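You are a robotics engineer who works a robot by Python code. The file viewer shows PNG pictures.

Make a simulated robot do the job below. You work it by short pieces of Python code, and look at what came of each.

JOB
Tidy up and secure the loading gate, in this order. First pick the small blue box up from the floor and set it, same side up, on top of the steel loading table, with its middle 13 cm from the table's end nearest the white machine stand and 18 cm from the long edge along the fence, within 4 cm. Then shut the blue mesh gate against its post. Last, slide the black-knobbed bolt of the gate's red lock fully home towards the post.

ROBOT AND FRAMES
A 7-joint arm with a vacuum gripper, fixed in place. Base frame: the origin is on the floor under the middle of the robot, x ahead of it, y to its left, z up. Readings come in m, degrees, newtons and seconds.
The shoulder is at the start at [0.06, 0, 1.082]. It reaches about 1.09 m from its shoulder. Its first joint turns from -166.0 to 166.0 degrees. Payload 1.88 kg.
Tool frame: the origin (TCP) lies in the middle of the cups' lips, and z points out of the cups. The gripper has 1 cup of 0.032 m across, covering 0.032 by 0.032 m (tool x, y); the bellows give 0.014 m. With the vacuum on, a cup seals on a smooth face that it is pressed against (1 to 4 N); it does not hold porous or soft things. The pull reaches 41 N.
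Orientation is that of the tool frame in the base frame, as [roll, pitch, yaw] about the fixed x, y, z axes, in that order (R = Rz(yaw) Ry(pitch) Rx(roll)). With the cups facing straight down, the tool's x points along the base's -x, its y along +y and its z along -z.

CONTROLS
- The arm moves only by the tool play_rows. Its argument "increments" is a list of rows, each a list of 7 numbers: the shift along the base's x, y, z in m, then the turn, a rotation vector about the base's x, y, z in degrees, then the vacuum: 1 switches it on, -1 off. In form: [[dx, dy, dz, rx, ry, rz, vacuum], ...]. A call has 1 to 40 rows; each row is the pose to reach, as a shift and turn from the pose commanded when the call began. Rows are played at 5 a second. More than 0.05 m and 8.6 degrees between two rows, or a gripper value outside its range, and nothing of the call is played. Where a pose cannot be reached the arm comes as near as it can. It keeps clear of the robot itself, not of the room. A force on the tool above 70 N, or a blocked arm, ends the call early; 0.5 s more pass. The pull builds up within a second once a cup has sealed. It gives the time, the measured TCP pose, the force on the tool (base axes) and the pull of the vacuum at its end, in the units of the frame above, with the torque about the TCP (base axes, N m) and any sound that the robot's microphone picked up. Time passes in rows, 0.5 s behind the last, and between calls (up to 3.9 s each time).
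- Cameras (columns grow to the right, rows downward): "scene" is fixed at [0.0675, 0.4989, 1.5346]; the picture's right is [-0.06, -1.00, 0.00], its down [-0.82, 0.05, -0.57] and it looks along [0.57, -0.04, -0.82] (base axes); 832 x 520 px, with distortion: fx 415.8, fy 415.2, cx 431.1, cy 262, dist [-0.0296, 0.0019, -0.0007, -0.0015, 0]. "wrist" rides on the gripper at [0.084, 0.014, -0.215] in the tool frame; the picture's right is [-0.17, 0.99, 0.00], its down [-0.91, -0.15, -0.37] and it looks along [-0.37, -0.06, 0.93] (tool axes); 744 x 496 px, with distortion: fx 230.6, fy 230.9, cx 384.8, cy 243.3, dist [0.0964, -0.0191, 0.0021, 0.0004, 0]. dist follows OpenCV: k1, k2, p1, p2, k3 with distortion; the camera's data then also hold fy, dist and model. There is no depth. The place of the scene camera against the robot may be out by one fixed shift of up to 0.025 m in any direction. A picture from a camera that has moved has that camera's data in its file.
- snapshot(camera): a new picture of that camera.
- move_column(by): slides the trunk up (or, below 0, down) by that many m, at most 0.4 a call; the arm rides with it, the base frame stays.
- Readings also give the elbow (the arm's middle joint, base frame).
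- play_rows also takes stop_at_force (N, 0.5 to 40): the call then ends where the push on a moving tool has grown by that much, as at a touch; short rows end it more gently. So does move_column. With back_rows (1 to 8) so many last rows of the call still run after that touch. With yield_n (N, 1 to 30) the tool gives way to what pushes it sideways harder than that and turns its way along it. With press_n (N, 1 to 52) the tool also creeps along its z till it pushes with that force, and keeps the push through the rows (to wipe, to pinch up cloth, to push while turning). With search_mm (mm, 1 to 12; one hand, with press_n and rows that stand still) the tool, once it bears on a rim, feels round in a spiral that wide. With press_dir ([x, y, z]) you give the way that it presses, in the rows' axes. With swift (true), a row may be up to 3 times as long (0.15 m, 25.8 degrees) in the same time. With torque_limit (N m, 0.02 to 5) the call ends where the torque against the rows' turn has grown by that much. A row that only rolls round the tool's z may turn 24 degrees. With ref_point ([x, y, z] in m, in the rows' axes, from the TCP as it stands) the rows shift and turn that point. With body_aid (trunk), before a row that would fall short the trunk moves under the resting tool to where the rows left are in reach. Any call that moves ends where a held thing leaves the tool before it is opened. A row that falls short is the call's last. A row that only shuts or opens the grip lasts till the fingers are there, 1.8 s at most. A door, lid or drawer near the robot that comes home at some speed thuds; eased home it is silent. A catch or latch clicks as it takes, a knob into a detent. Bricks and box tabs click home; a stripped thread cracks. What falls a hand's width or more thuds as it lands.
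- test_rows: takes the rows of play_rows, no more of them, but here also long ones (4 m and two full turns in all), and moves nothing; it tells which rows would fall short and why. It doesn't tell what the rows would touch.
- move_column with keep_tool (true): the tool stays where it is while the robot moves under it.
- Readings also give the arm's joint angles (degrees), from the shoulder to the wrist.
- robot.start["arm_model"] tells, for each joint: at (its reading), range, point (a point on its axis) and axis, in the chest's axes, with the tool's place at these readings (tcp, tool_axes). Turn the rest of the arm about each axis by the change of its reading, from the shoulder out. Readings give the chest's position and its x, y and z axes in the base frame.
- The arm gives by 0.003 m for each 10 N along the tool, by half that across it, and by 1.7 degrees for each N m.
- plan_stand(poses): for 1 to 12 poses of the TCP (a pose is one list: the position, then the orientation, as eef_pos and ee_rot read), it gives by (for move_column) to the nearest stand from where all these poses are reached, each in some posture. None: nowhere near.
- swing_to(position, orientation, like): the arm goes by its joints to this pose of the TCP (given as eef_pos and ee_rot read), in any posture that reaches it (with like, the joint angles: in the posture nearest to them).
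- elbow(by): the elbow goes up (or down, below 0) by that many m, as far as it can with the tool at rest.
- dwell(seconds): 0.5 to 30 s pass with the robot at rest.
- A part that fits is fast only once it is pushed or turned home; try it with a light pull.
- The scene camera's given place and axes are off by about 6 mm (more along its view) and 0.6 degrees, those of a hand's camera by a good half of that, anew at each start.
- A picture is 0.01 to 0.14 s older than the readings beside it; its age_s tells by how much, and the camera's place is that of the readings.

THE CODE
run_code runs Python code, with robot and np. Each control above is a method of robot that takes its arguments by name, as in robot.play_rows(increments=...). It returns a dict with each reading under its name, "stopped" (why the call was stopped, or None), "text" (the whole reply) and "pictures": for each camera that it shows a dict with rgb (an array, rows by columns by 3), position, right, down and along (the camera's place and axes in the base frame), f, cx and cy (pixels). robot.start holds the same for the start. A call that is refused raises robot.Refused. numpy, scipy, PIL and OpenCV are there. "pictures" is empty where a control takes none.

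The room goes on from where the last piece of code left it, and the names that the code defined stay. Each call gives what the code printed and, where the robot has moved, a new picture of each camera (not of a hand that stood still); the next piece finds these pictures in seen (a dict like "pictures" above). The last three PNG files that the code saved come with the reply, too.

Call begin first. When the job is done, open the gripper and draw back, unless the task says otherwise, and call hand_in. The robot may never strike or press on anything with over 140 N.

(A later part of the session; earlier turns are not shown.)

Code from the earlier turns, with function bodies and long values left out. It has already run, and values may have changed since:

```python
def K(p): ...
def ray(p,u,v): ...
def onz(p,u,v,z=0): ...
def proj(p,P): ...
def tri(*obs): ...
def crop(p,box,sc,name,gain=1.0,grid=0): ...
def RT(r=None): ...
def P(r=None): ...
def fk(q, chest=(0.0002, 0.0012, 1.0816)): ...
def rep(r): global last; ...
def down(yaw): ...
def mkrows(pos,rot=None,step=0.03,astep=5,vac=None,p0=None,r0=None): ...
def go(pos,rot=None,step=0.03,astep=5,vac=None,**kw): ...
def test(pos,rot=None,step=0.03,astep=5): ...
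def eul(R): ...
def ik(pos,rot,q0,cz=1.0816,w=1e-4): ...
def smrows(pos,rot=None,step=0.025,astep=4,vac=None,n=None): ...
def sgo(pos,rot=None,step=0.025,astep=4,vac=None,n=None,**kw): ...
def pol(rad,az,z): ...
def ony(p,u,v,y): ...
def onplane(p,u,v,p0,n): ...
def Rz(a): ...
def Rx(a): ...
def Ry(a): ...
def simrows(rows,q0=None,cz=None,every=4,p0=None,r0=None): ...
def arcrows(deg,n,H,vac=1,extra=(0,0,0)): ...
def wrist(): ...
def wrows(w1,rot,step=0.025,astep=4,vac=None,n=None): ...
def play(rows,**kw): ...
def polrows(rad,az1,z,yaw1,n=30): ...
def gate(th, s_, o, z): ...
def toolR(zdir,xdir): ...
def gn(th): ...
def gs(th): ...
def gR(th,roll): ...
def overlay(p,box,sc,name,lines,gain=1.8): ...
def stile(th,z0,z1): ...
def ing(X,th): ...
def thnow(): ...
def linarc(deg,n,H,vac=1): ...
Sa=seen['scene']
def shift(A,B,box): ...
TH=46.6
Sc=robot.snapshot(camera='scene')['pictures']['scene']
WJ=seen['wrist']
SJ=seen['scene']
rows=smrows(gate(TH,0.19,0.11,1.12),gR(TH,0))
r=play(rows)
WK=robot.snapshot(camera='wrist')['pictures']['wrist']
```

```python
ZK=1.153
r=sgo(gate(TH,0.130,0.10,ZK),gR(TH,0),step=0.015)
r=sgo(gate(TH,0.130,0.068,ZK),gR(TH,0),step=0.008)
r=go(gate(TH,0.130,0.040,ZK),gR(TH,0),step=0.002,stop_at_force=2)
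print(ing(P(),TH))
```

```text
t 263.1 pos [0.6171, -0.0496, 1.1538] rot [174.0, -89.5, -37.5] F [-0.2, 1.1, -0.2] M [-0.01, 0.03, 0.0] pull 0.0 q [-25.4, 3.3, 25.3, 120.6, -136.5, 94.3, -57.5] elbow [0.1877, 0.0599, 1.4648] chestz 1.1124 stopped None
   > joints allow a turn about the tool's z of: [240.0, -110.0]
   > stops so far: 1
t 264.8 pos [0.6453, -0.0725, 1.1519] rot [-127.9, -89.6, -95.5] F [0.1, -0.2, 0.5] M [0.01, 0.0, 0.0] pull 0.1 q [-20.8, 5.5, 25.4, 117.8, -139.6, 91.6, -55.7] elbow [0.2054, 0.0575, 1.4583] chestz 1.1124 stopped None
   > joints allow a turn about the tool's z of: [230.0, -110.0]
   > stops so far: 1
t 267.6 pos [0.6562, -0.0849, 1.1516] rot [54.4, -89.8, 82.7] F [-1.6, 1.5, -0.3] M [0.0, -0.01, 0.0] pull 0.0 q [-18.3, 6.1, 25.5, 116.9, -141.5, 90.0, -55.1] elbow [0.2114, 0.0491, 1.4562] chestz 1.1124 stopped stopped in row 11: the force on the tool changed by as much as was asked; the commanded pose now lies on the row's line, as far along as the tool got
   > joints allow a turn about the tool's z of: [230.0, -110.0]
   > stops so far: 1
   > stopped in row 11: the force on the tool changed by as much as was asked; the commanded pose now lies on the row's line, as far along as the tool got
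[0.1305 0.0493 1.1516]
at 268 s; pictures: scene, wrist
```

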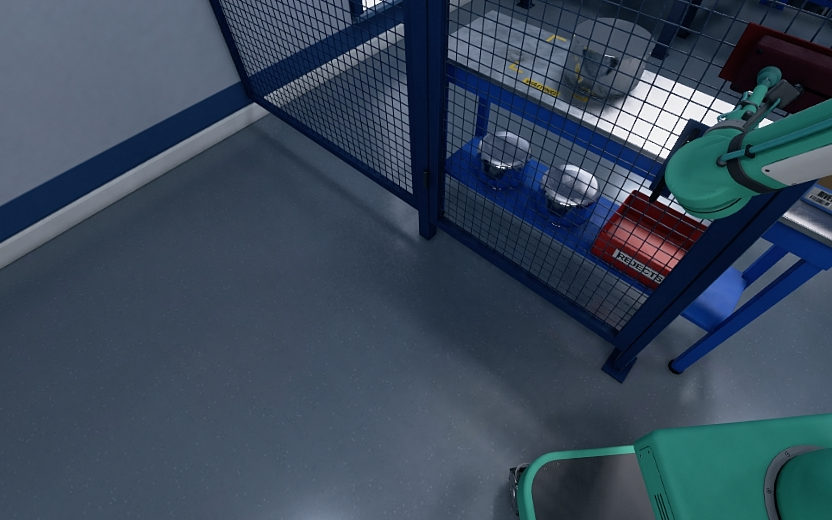

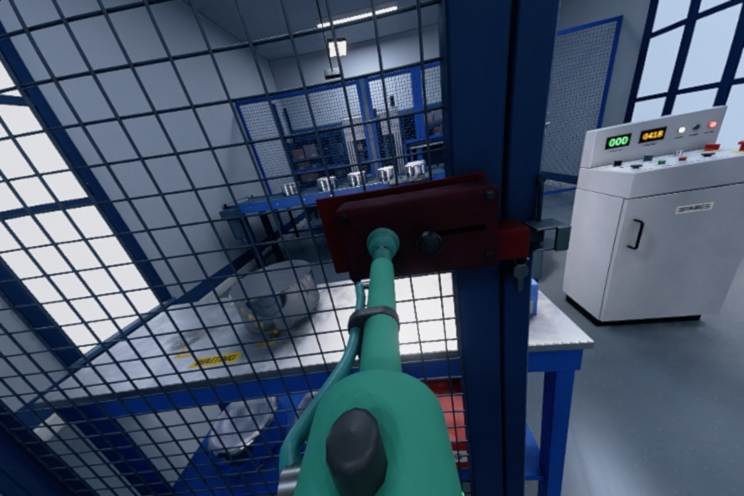

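```python
WL=seen['wrist']
crop(WL,(350,180,590,300),5.5,'a.png',2.2,10)
r=sgo(gate(TH,0.130,0.060,ZK),gR(TH,0),step=0.004)
rows=mkrows(gate(TH,0.095,0.060,ZK),gR(TH,0),step=0.0015);rows+=[rows[-1]]*3
r=play(rows,stop_at_force=15)
F=np.array(r['contact_force']);print(ing(P(),TH),'push',-F@gn(TH),'along',F@gs(TH))
```

```text
t 268.9 pos [0.6471, -0.0775, 1.1536] rot [54.7, -89.8, 81.6] F [-1.0, 0.4, -0.2] M [-0.03, 0.0, 0.02] pull 0.0 q [-19.9, 5.6, 25.4, 117.4, -140.3, 91.3, -56.0] elbow [0.2063, 0.0553, 1.46] chestz 1.1124 stopped None
   > joints allow a turn about the tool's z of: [230.0, -110.0]
   > stops so far: 1
t 274.5 pos [0.625, -0.1043, 1.153] rot [52.5, -89.8, 83.9] F [1.3, 2.7, -0.2] M [-0.01, -0.02, -0.05] pull 0.1 q [-17.3, 1.8, 26.6, 121.8, -142.7, 90.8, -53.5] elbow [0.1899, 0.0392, 1.4634] chestz 1.1124 stopped None
   > mean force: [1.56, 2.8, -0.13]
   > joints allow a turn about the tool's z of: [230.0, -120.0]
   > stops so far: 1
[0.095  0.0586 1.153 ] push 0.9105892069096737 along 2.854965375667385
at 274 s; pictures: scene, wrist, a.png
```

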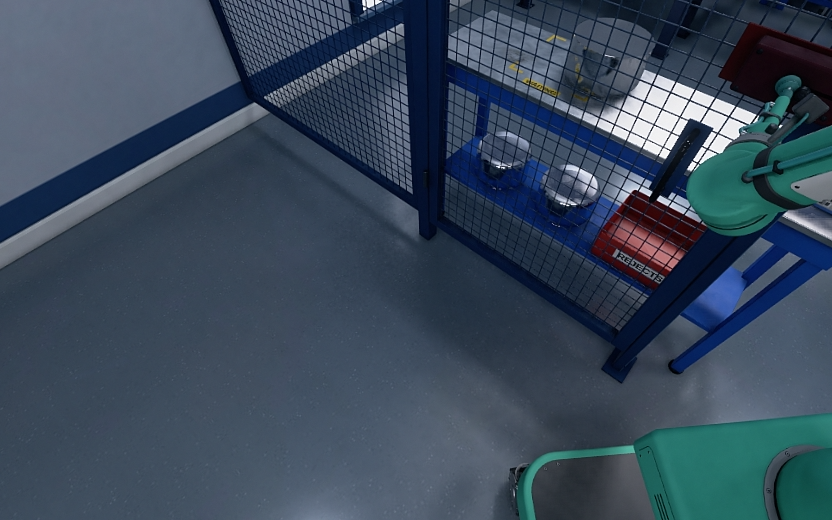

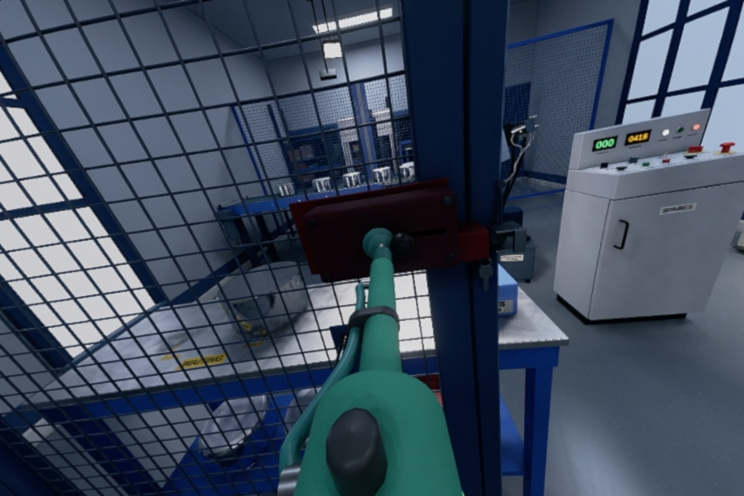

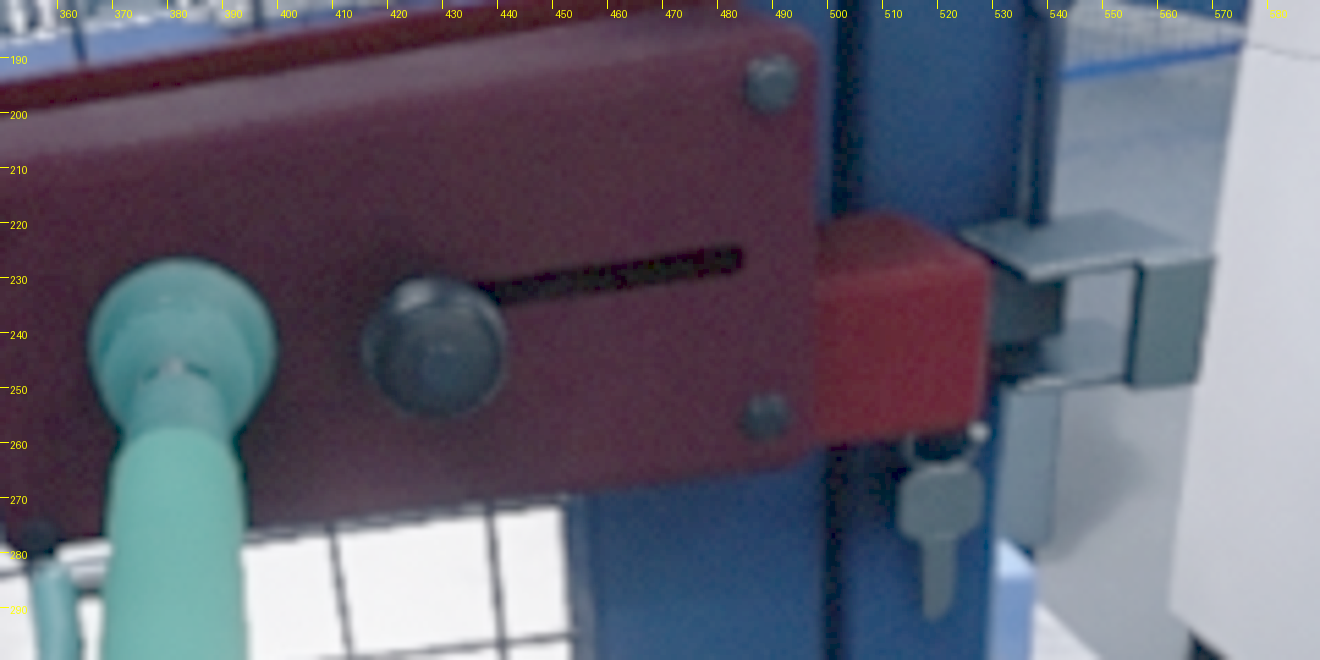

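```python
WM=seen['wrist']
crop(WM,(330,180,570,300),5.5,'a.png',2.2,10)
rows=mkrows(gate(TH,0.050,0.059,ZK),gR(TH,0),step=0.00125);rows+=[rows[-1]]*2
r=play(rows,stop_at_force=6)
r=rep(robot.dwell(seconds=0.8))
F=np.array(r['contact_force']);print(ing(P(),TH),'push',-F@gn(TH),'along',F@gs(TH))
WN=robot.snapshot(camera='wrist')['pictures']['wrist']
crop(WN,(290,180,530,300),5.5,'b.png',2.2,10)
```

```text
t 282.5 pos [0.5957, -0.1331, 1.1535] rot [-115.3, -89.7, -107.9] F [3.5, 3.6, -0.9] M [0.0, -0.03, -0.01] pull 0.1 q [-13.5, -3.2, 27.7, 127.5, -146.4, 89.3, -49.9] elbow [0.163, 0.0261, 1.4728] chestz 1.1124 stopped stopped in row 38: the force on the tool changed by as much as was asked; the commanded pose now lies on the row's line, as far along as the tool got
   > mean force: [5.38, 6.22, -1.17]
   > joints allow a turn about the tool's z of: [230.0, -120.0]
   > stops so far: 1
   > stopped in row 38: the force on the tool changed by as much as was asked; the commanded pose now lies on the row's line, as far along as the tool got
t 283.3 pos [0.5956, -0.133, 1.1535] rot [-115.5, -89.7, -107.5] F [1.9, 3.4, -1.5] M [-0.02, 0.01, -0.03] pull 0.1 q [-13.5, -3.2, 27.7, 127.5, -146.5, 89.2, -49.9] elbow [0.163, 0.0261, 1.4728] chestz 1.1124 stopped None
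   > mean force: [2.08, 3.33, -1.32]
   > stops so far: 1
[0.0539 0.0603 1.1535] push 0.9556056618901843 along 3.775820151829722
at 283 s; pictures: scene, wrist, a.png, b.png
```

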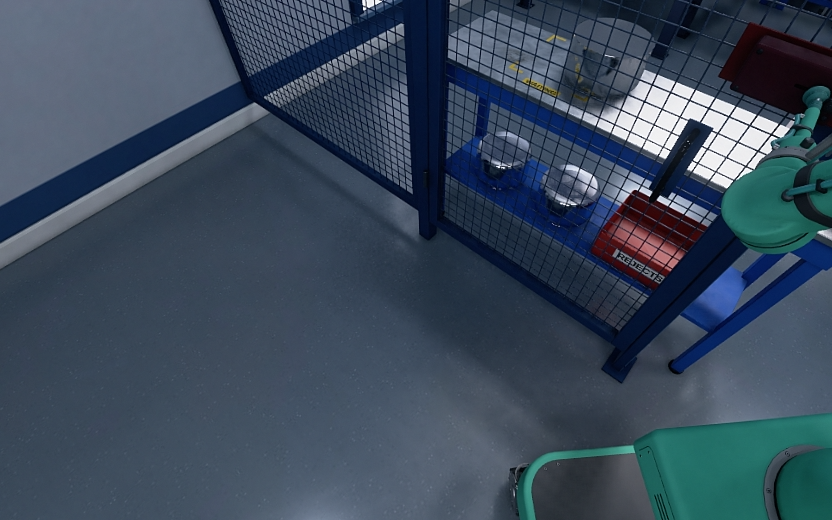

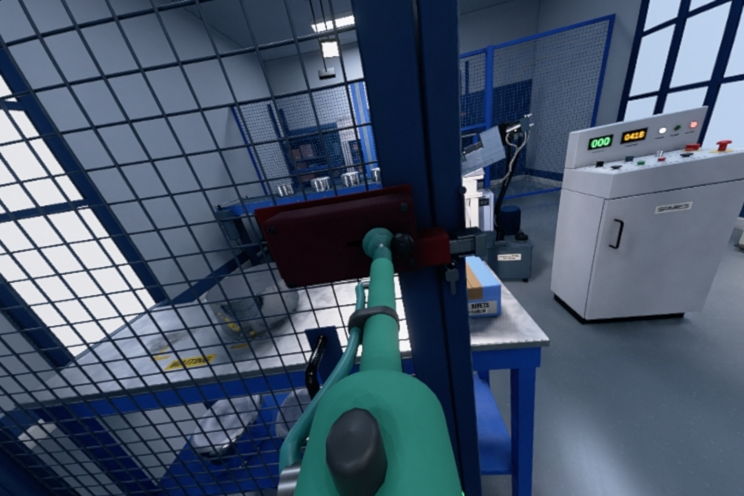

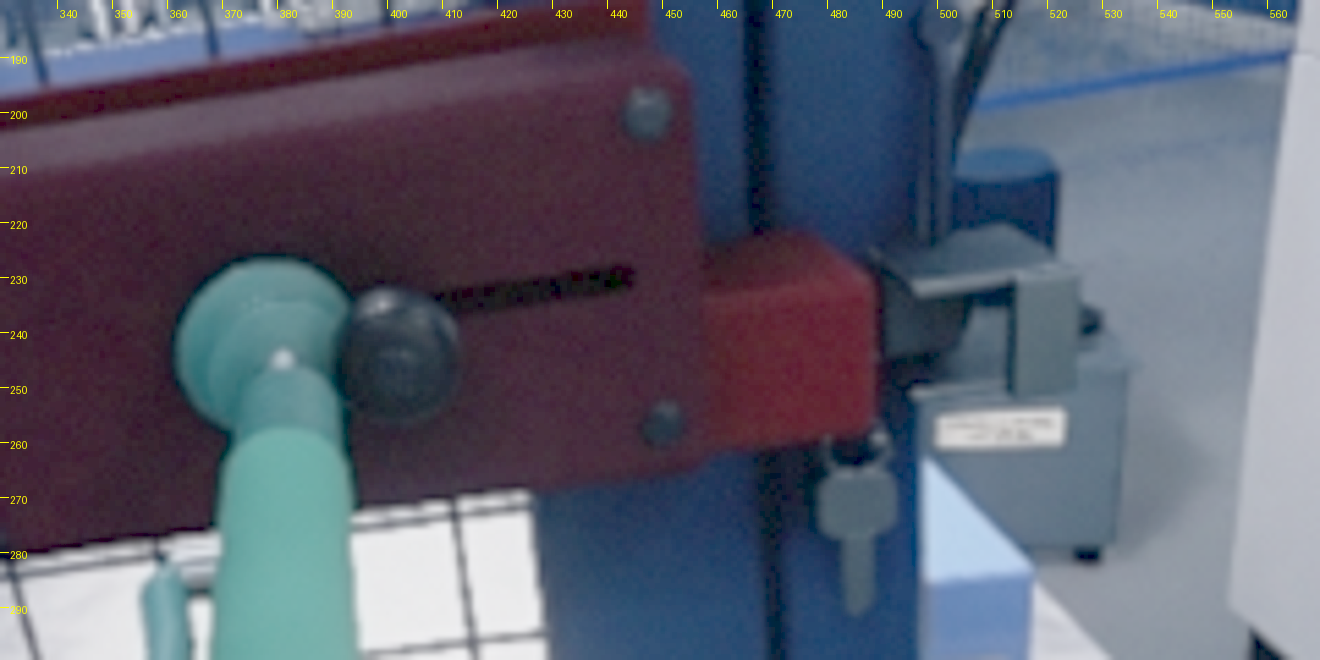

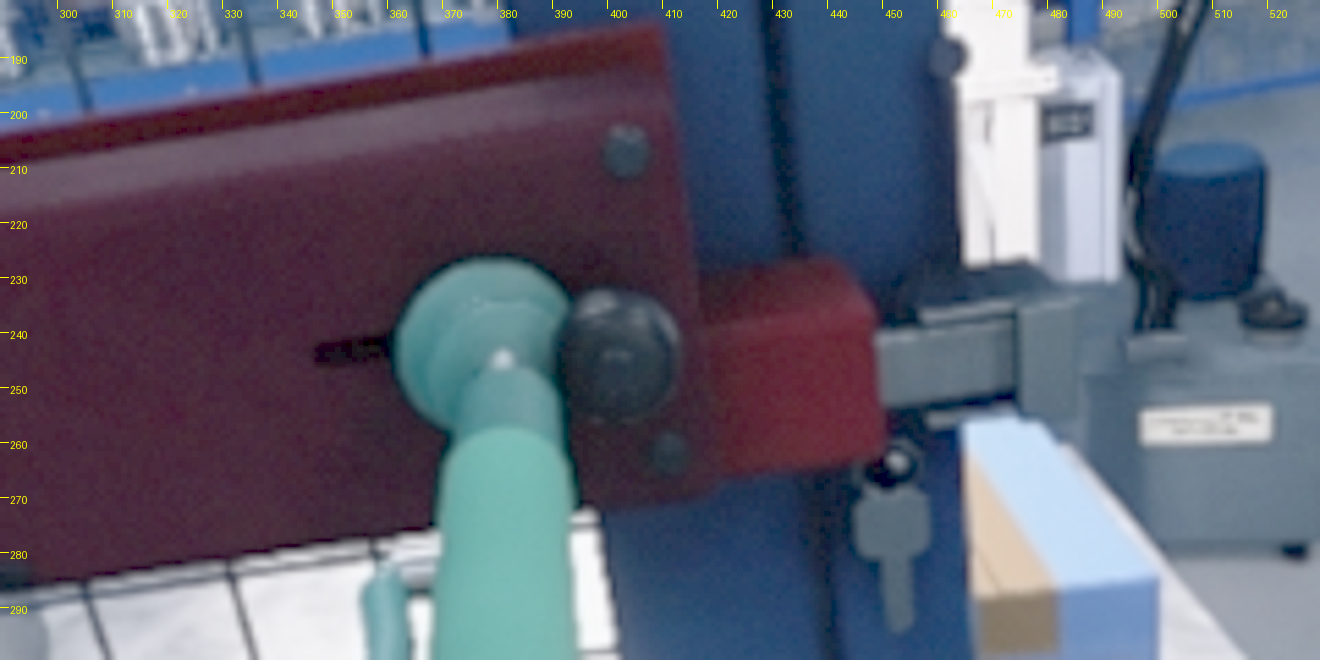

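```python
for k in range(5):
    d=-0.0012*gs(TH)
    r=robot.play_rows(increments=[[*map(float,d*min(i,3)/3),0,0,0,-1] for i in range(1,8)]);last=r
    F=np.array(r['mean force']) if 'mean force' in r else np.array(r['contact_force'])
    print(ing(P(),TH),'push %.1f along %.1f z %.1f'%(-F@gn(TH),F@gs(TH),F[2]),r['stopped'],[l for l in r['text'].split('\n') if 'sound' in l or 'click' in l])
    if F@gs(TH)>11: break
WO=robot.snapshot(camera='wrist')['pictures']['wrist']
crop(WO,(290,180,530,300),5.5,'b.png',2.2,10)
```

```text
[0.0537 0.0598 1.1535] push 1.1 along 5.6 z -1.0 None []
[0.0535 0.0598 1.1535] push 0.7 along 8.5 z -1.8 None []
[0.0535 0.0601 1.1535] push 0.5 along 10.1 z -1.8 None []
[0.0535 0.06   1.1536] push 1.1 along 11.1 z -1.4 None []
at 289 s; pictures: scene, wrist, b.png
```

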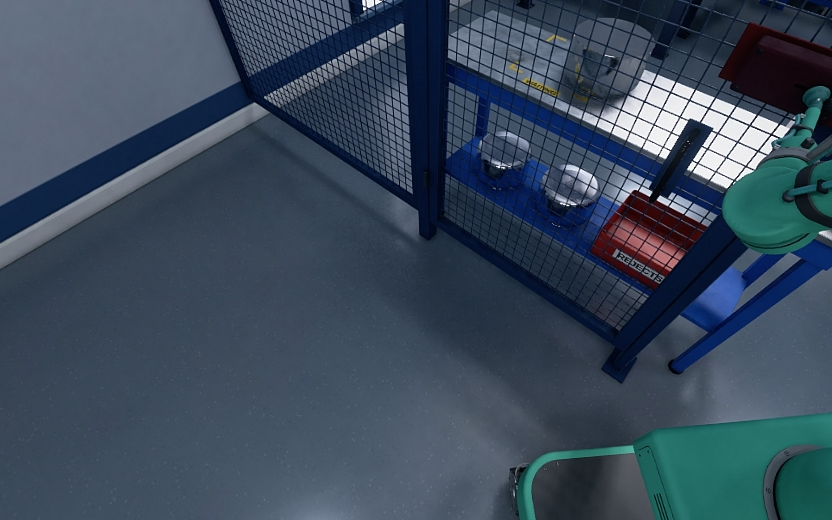

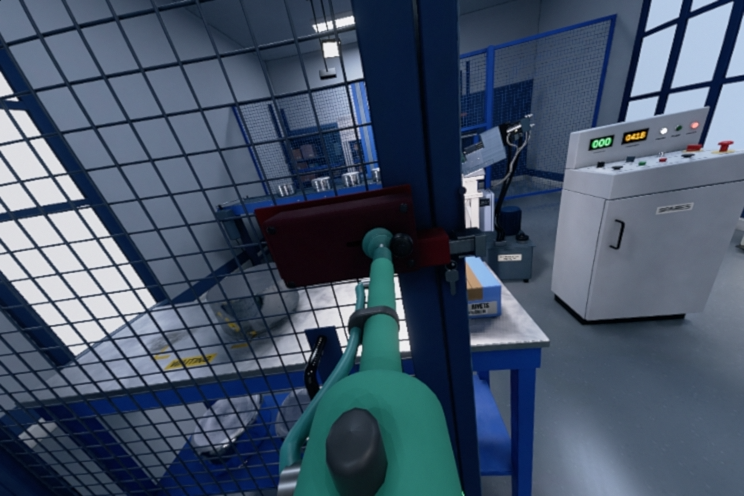

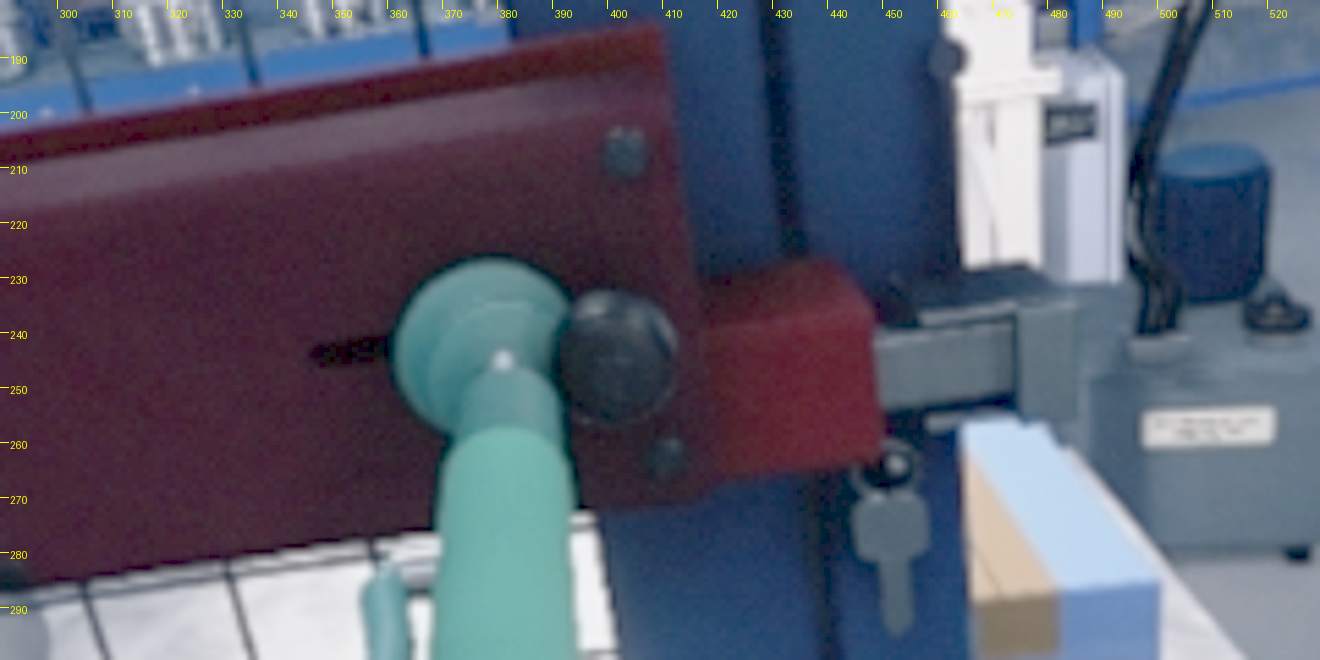

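```python
r=sgo(P()+0.035*gs(TH),None,step=0.005)
print(ing(P(),TH))
r=sgo(gate(TH,0.085,0.12,1.15),gR(TH,0),step=0.012)
r=sgo(gate(TH,0.12,0.12,1.10),gR(TH,0),step=0.015)
WP=robot.snapshot(camera='wrist')['pictures']['wrist']
crop(WP,(320,120,560,250),5.5,'a.png',2.2,10)
r=sgo(gate(TH,0.0,0.12,1.10),gR(TH,0),step=0.02)
WQ=robot.snapshot(camera='wrist')['pictures']['wrist']
crop(WQ,(260,120,500,310),5.5,'b.png',2.0,10)
```

```text
t 291.8 pos [0.6163, -0.1117, 1.1538] rot [-123.0, -89.7, -100.1] F [-0.2, -0.5, 0.2] M [0.03, 0.0, -0.04] pull 0.0 q [-16.1, -0.2, 27.2, 123.7, -143.9, 89.7, -52.0] elbow [0.1812, 0.0353, 1.4687] chestz 1.1121 stopped None
   > joints allow a turn about the tool's z of: [230.0, -120.0]
   > stops so far: 1
[0.0836 0.0598 1.1538]
t 293.8 pos [0.5746, -0.0702, 1.1483] rot [-114.9, -89.7, -108.3] F [0.2, 0.1, 0.0] M [0.01, -0.03, -0.03] pull 0.1 q [-25.4, -2.8, 28.0, 127.5, -138.4, 96.1, -54.5] elbow [0.1596, 0.0466, 1.4705] chestz 1.1121 stopped None
   > joints allow a turn about the tool's z of: [230.0, -120.0]
   > stops so far: 1
t 295.5 pos [0.597, -0.044, 1.1006] rot [45.1, -89.7, 91.8] F [0.1, 0.7, -0.6] M [-0.01, -0.03, 0.02] pull 0.2 q [-27.7, 6.9, 31.2, 120.3, -138.9, 100.2, -51.7] elbow [0.2169, 0.0807, 1.4403] chestz 1.1121 stopped None
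   > joints allow a turn about the tool's z of: [230.0, -120.0]
   > stops so far: 1
t 297.9 pos [0.5155, -0.1313, 1.1006] rot [178.3, -89.8, -42.0] F [-0.1, -1.0, -0.1] M [0.04, 0.01, 0.01] pull 0.1 q [-18.8, -5.4, 34.8, 136.3, -147.9, 100.3, -43.7] elbow [0.1665, 0.0363, 1.4628] chestz 1.1121 stopped None
   > joints allow a turn about the tool's z of: [220.0, -130.0]
   > stops so far: 1
at 298 s; pictures: scene, wrist, a.png, b.png
```

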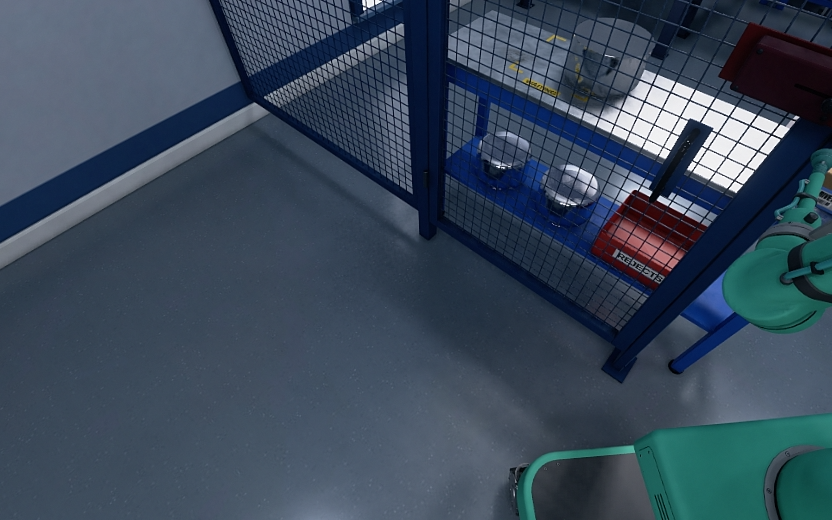

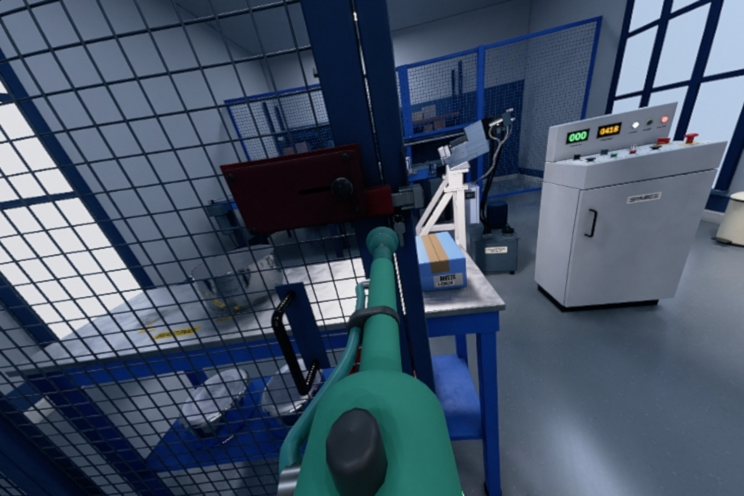

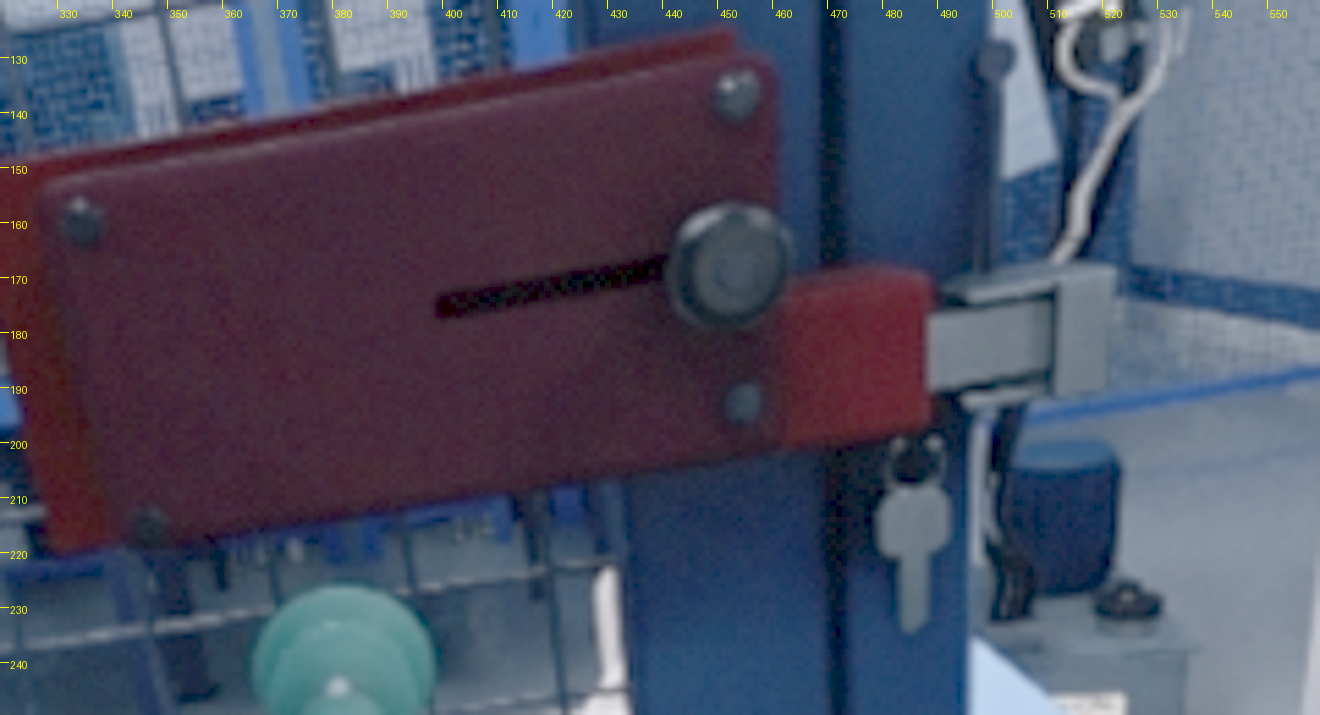

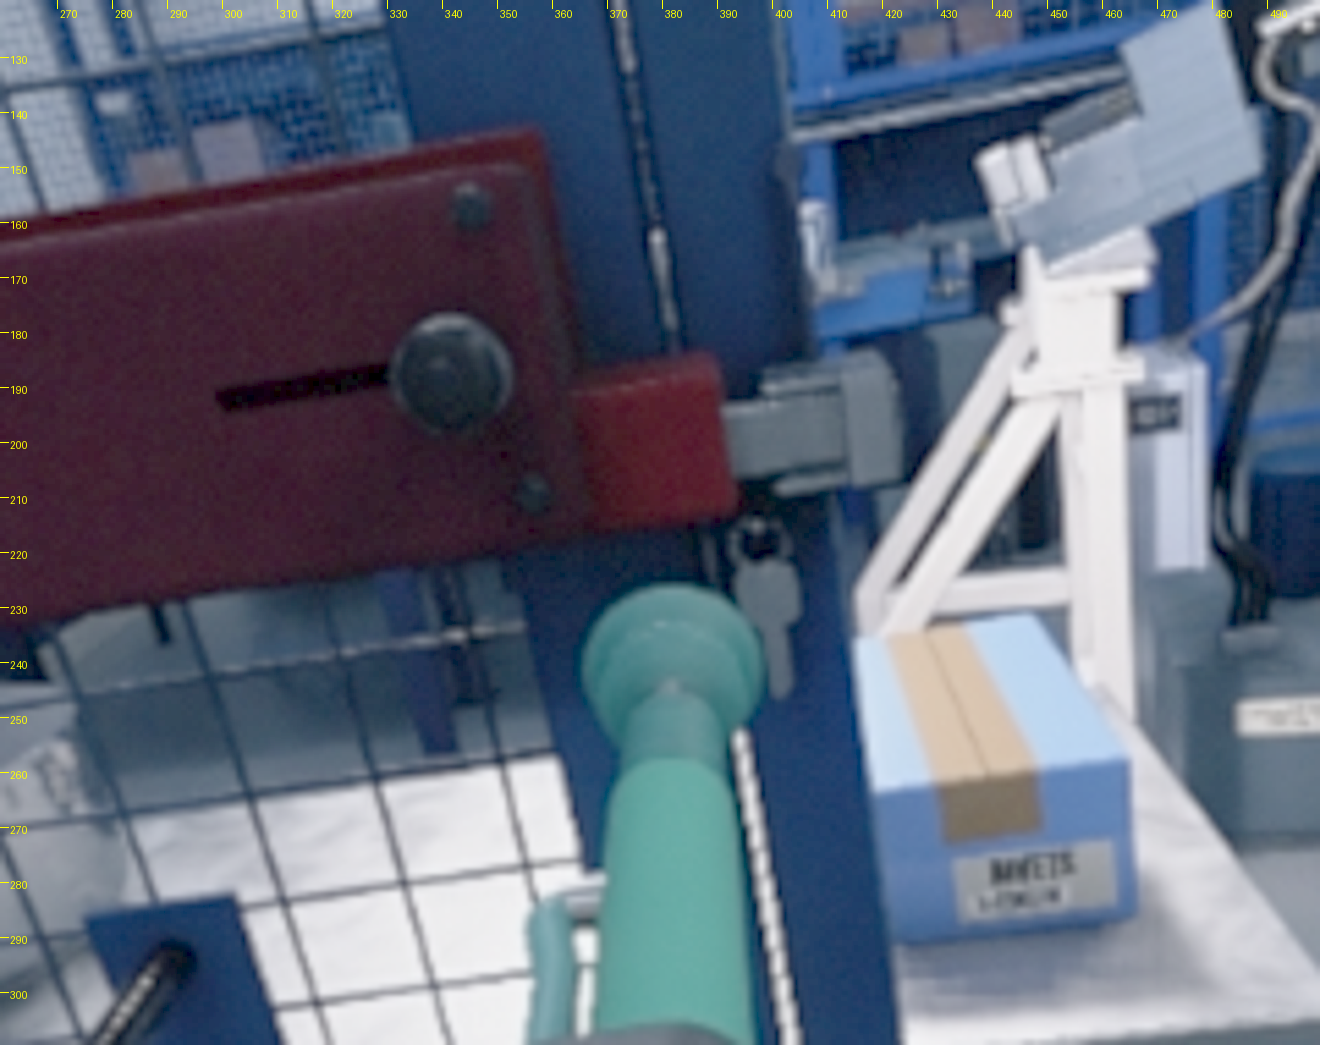

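```python
X,e=tri((WP,452.3+3.2,168.5),(WQ,341.3+3.2,187.5));print('knob',ing(X,TH),e)
X,e=tri((WP,399+3.2,175.3),(WQ,299+3.2,192.5));print('slot start',ing(X,TH),e)
rows=smrows(gate(TH,0.14,0.24,1.13),gR(TH,0));simrows(rows,every=6)
r=play(rows)
r=rep(robot.dwell(seconds=2))
Sd=robot.snapshot(camera='scene')['pictures']['scene'];print('gate shift px',shift(Sa,Sd,(450,20,640,70)))
```

```text
knob [0.0351 0.0744 1.1531] [0.0003, 0.0003]
slot start [0.0902 0.0516 1.1531] [0.0002, 0.0002]
5 [ -36.   -1.   30.  131. -133.  105.  -52.] err 0.0000 elbow [0.17 0.08 1.46] wrist [0.3  0.17 1.12] tcp [ 0.52 -0.04  1.12]
11 [ -47.    5.   27.  122. -125.  110.  -61.] err 0.0000 elbow [0.17 0.11 1.46] wrist [0.3  0.26 1.13] tcp [0.52 0.05 1.13]
t 300.7 pos [0.5223, 0.0544, 1.131] rot [177.1, -89.9, -40.7] F [0.4, -0.6, 0.3] M [-0.01, 0.02, -0.04] pull 0.0 q [-47.5, 4.0, 28.3, 121.3, -124.5, 110.1, -61.8] elbow [0.1627, 0.1116, 1.4578] chestz 1.1121 stopped None
   > joints allow a turn about the tool's z of: [250.0, -110.0]
   > stops so far: 1
t 302.7 pos [0.5223, 0.0543, 1.131] rot [-178.5, -89.8, -45.0] F [-0.4, 0.5, 0.2] M [0.03, 0.02, 0.01] pull 0.0 q [-47.5, 4.0, 28.4, 121.4, -124.6, 110.0, -61.8] elbow [0.1638, 0.1116, 1.4557] chestz 1.1121 stopped None
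   > mean force: [0.12, 0.0, -0.01]
   > stops so far: 1
gate shift px (array([ 0.0013, -0.0019], dtype=float32), 0.998960570058275)
at 303 s; pictures: scene, wrist
```

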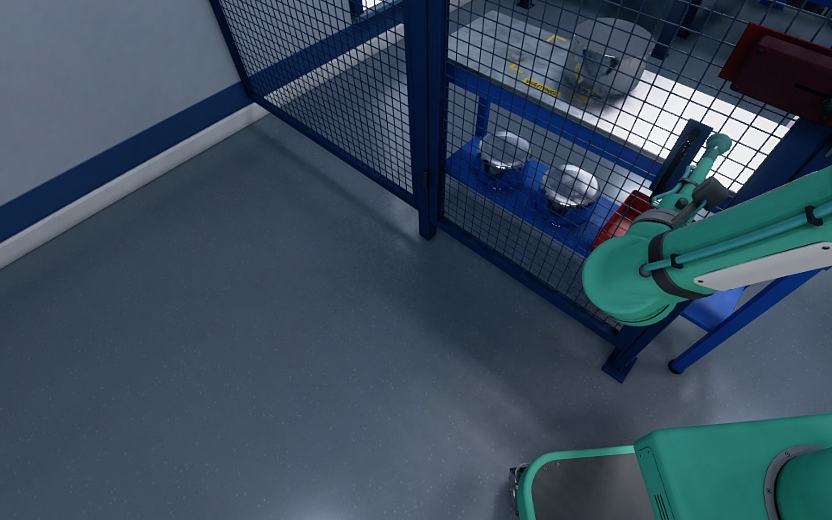

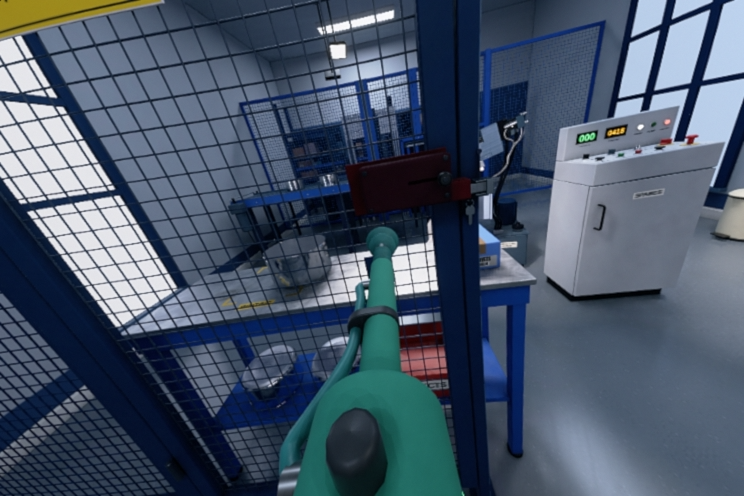

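Request:
hand_in()

```text
Handed in.
```

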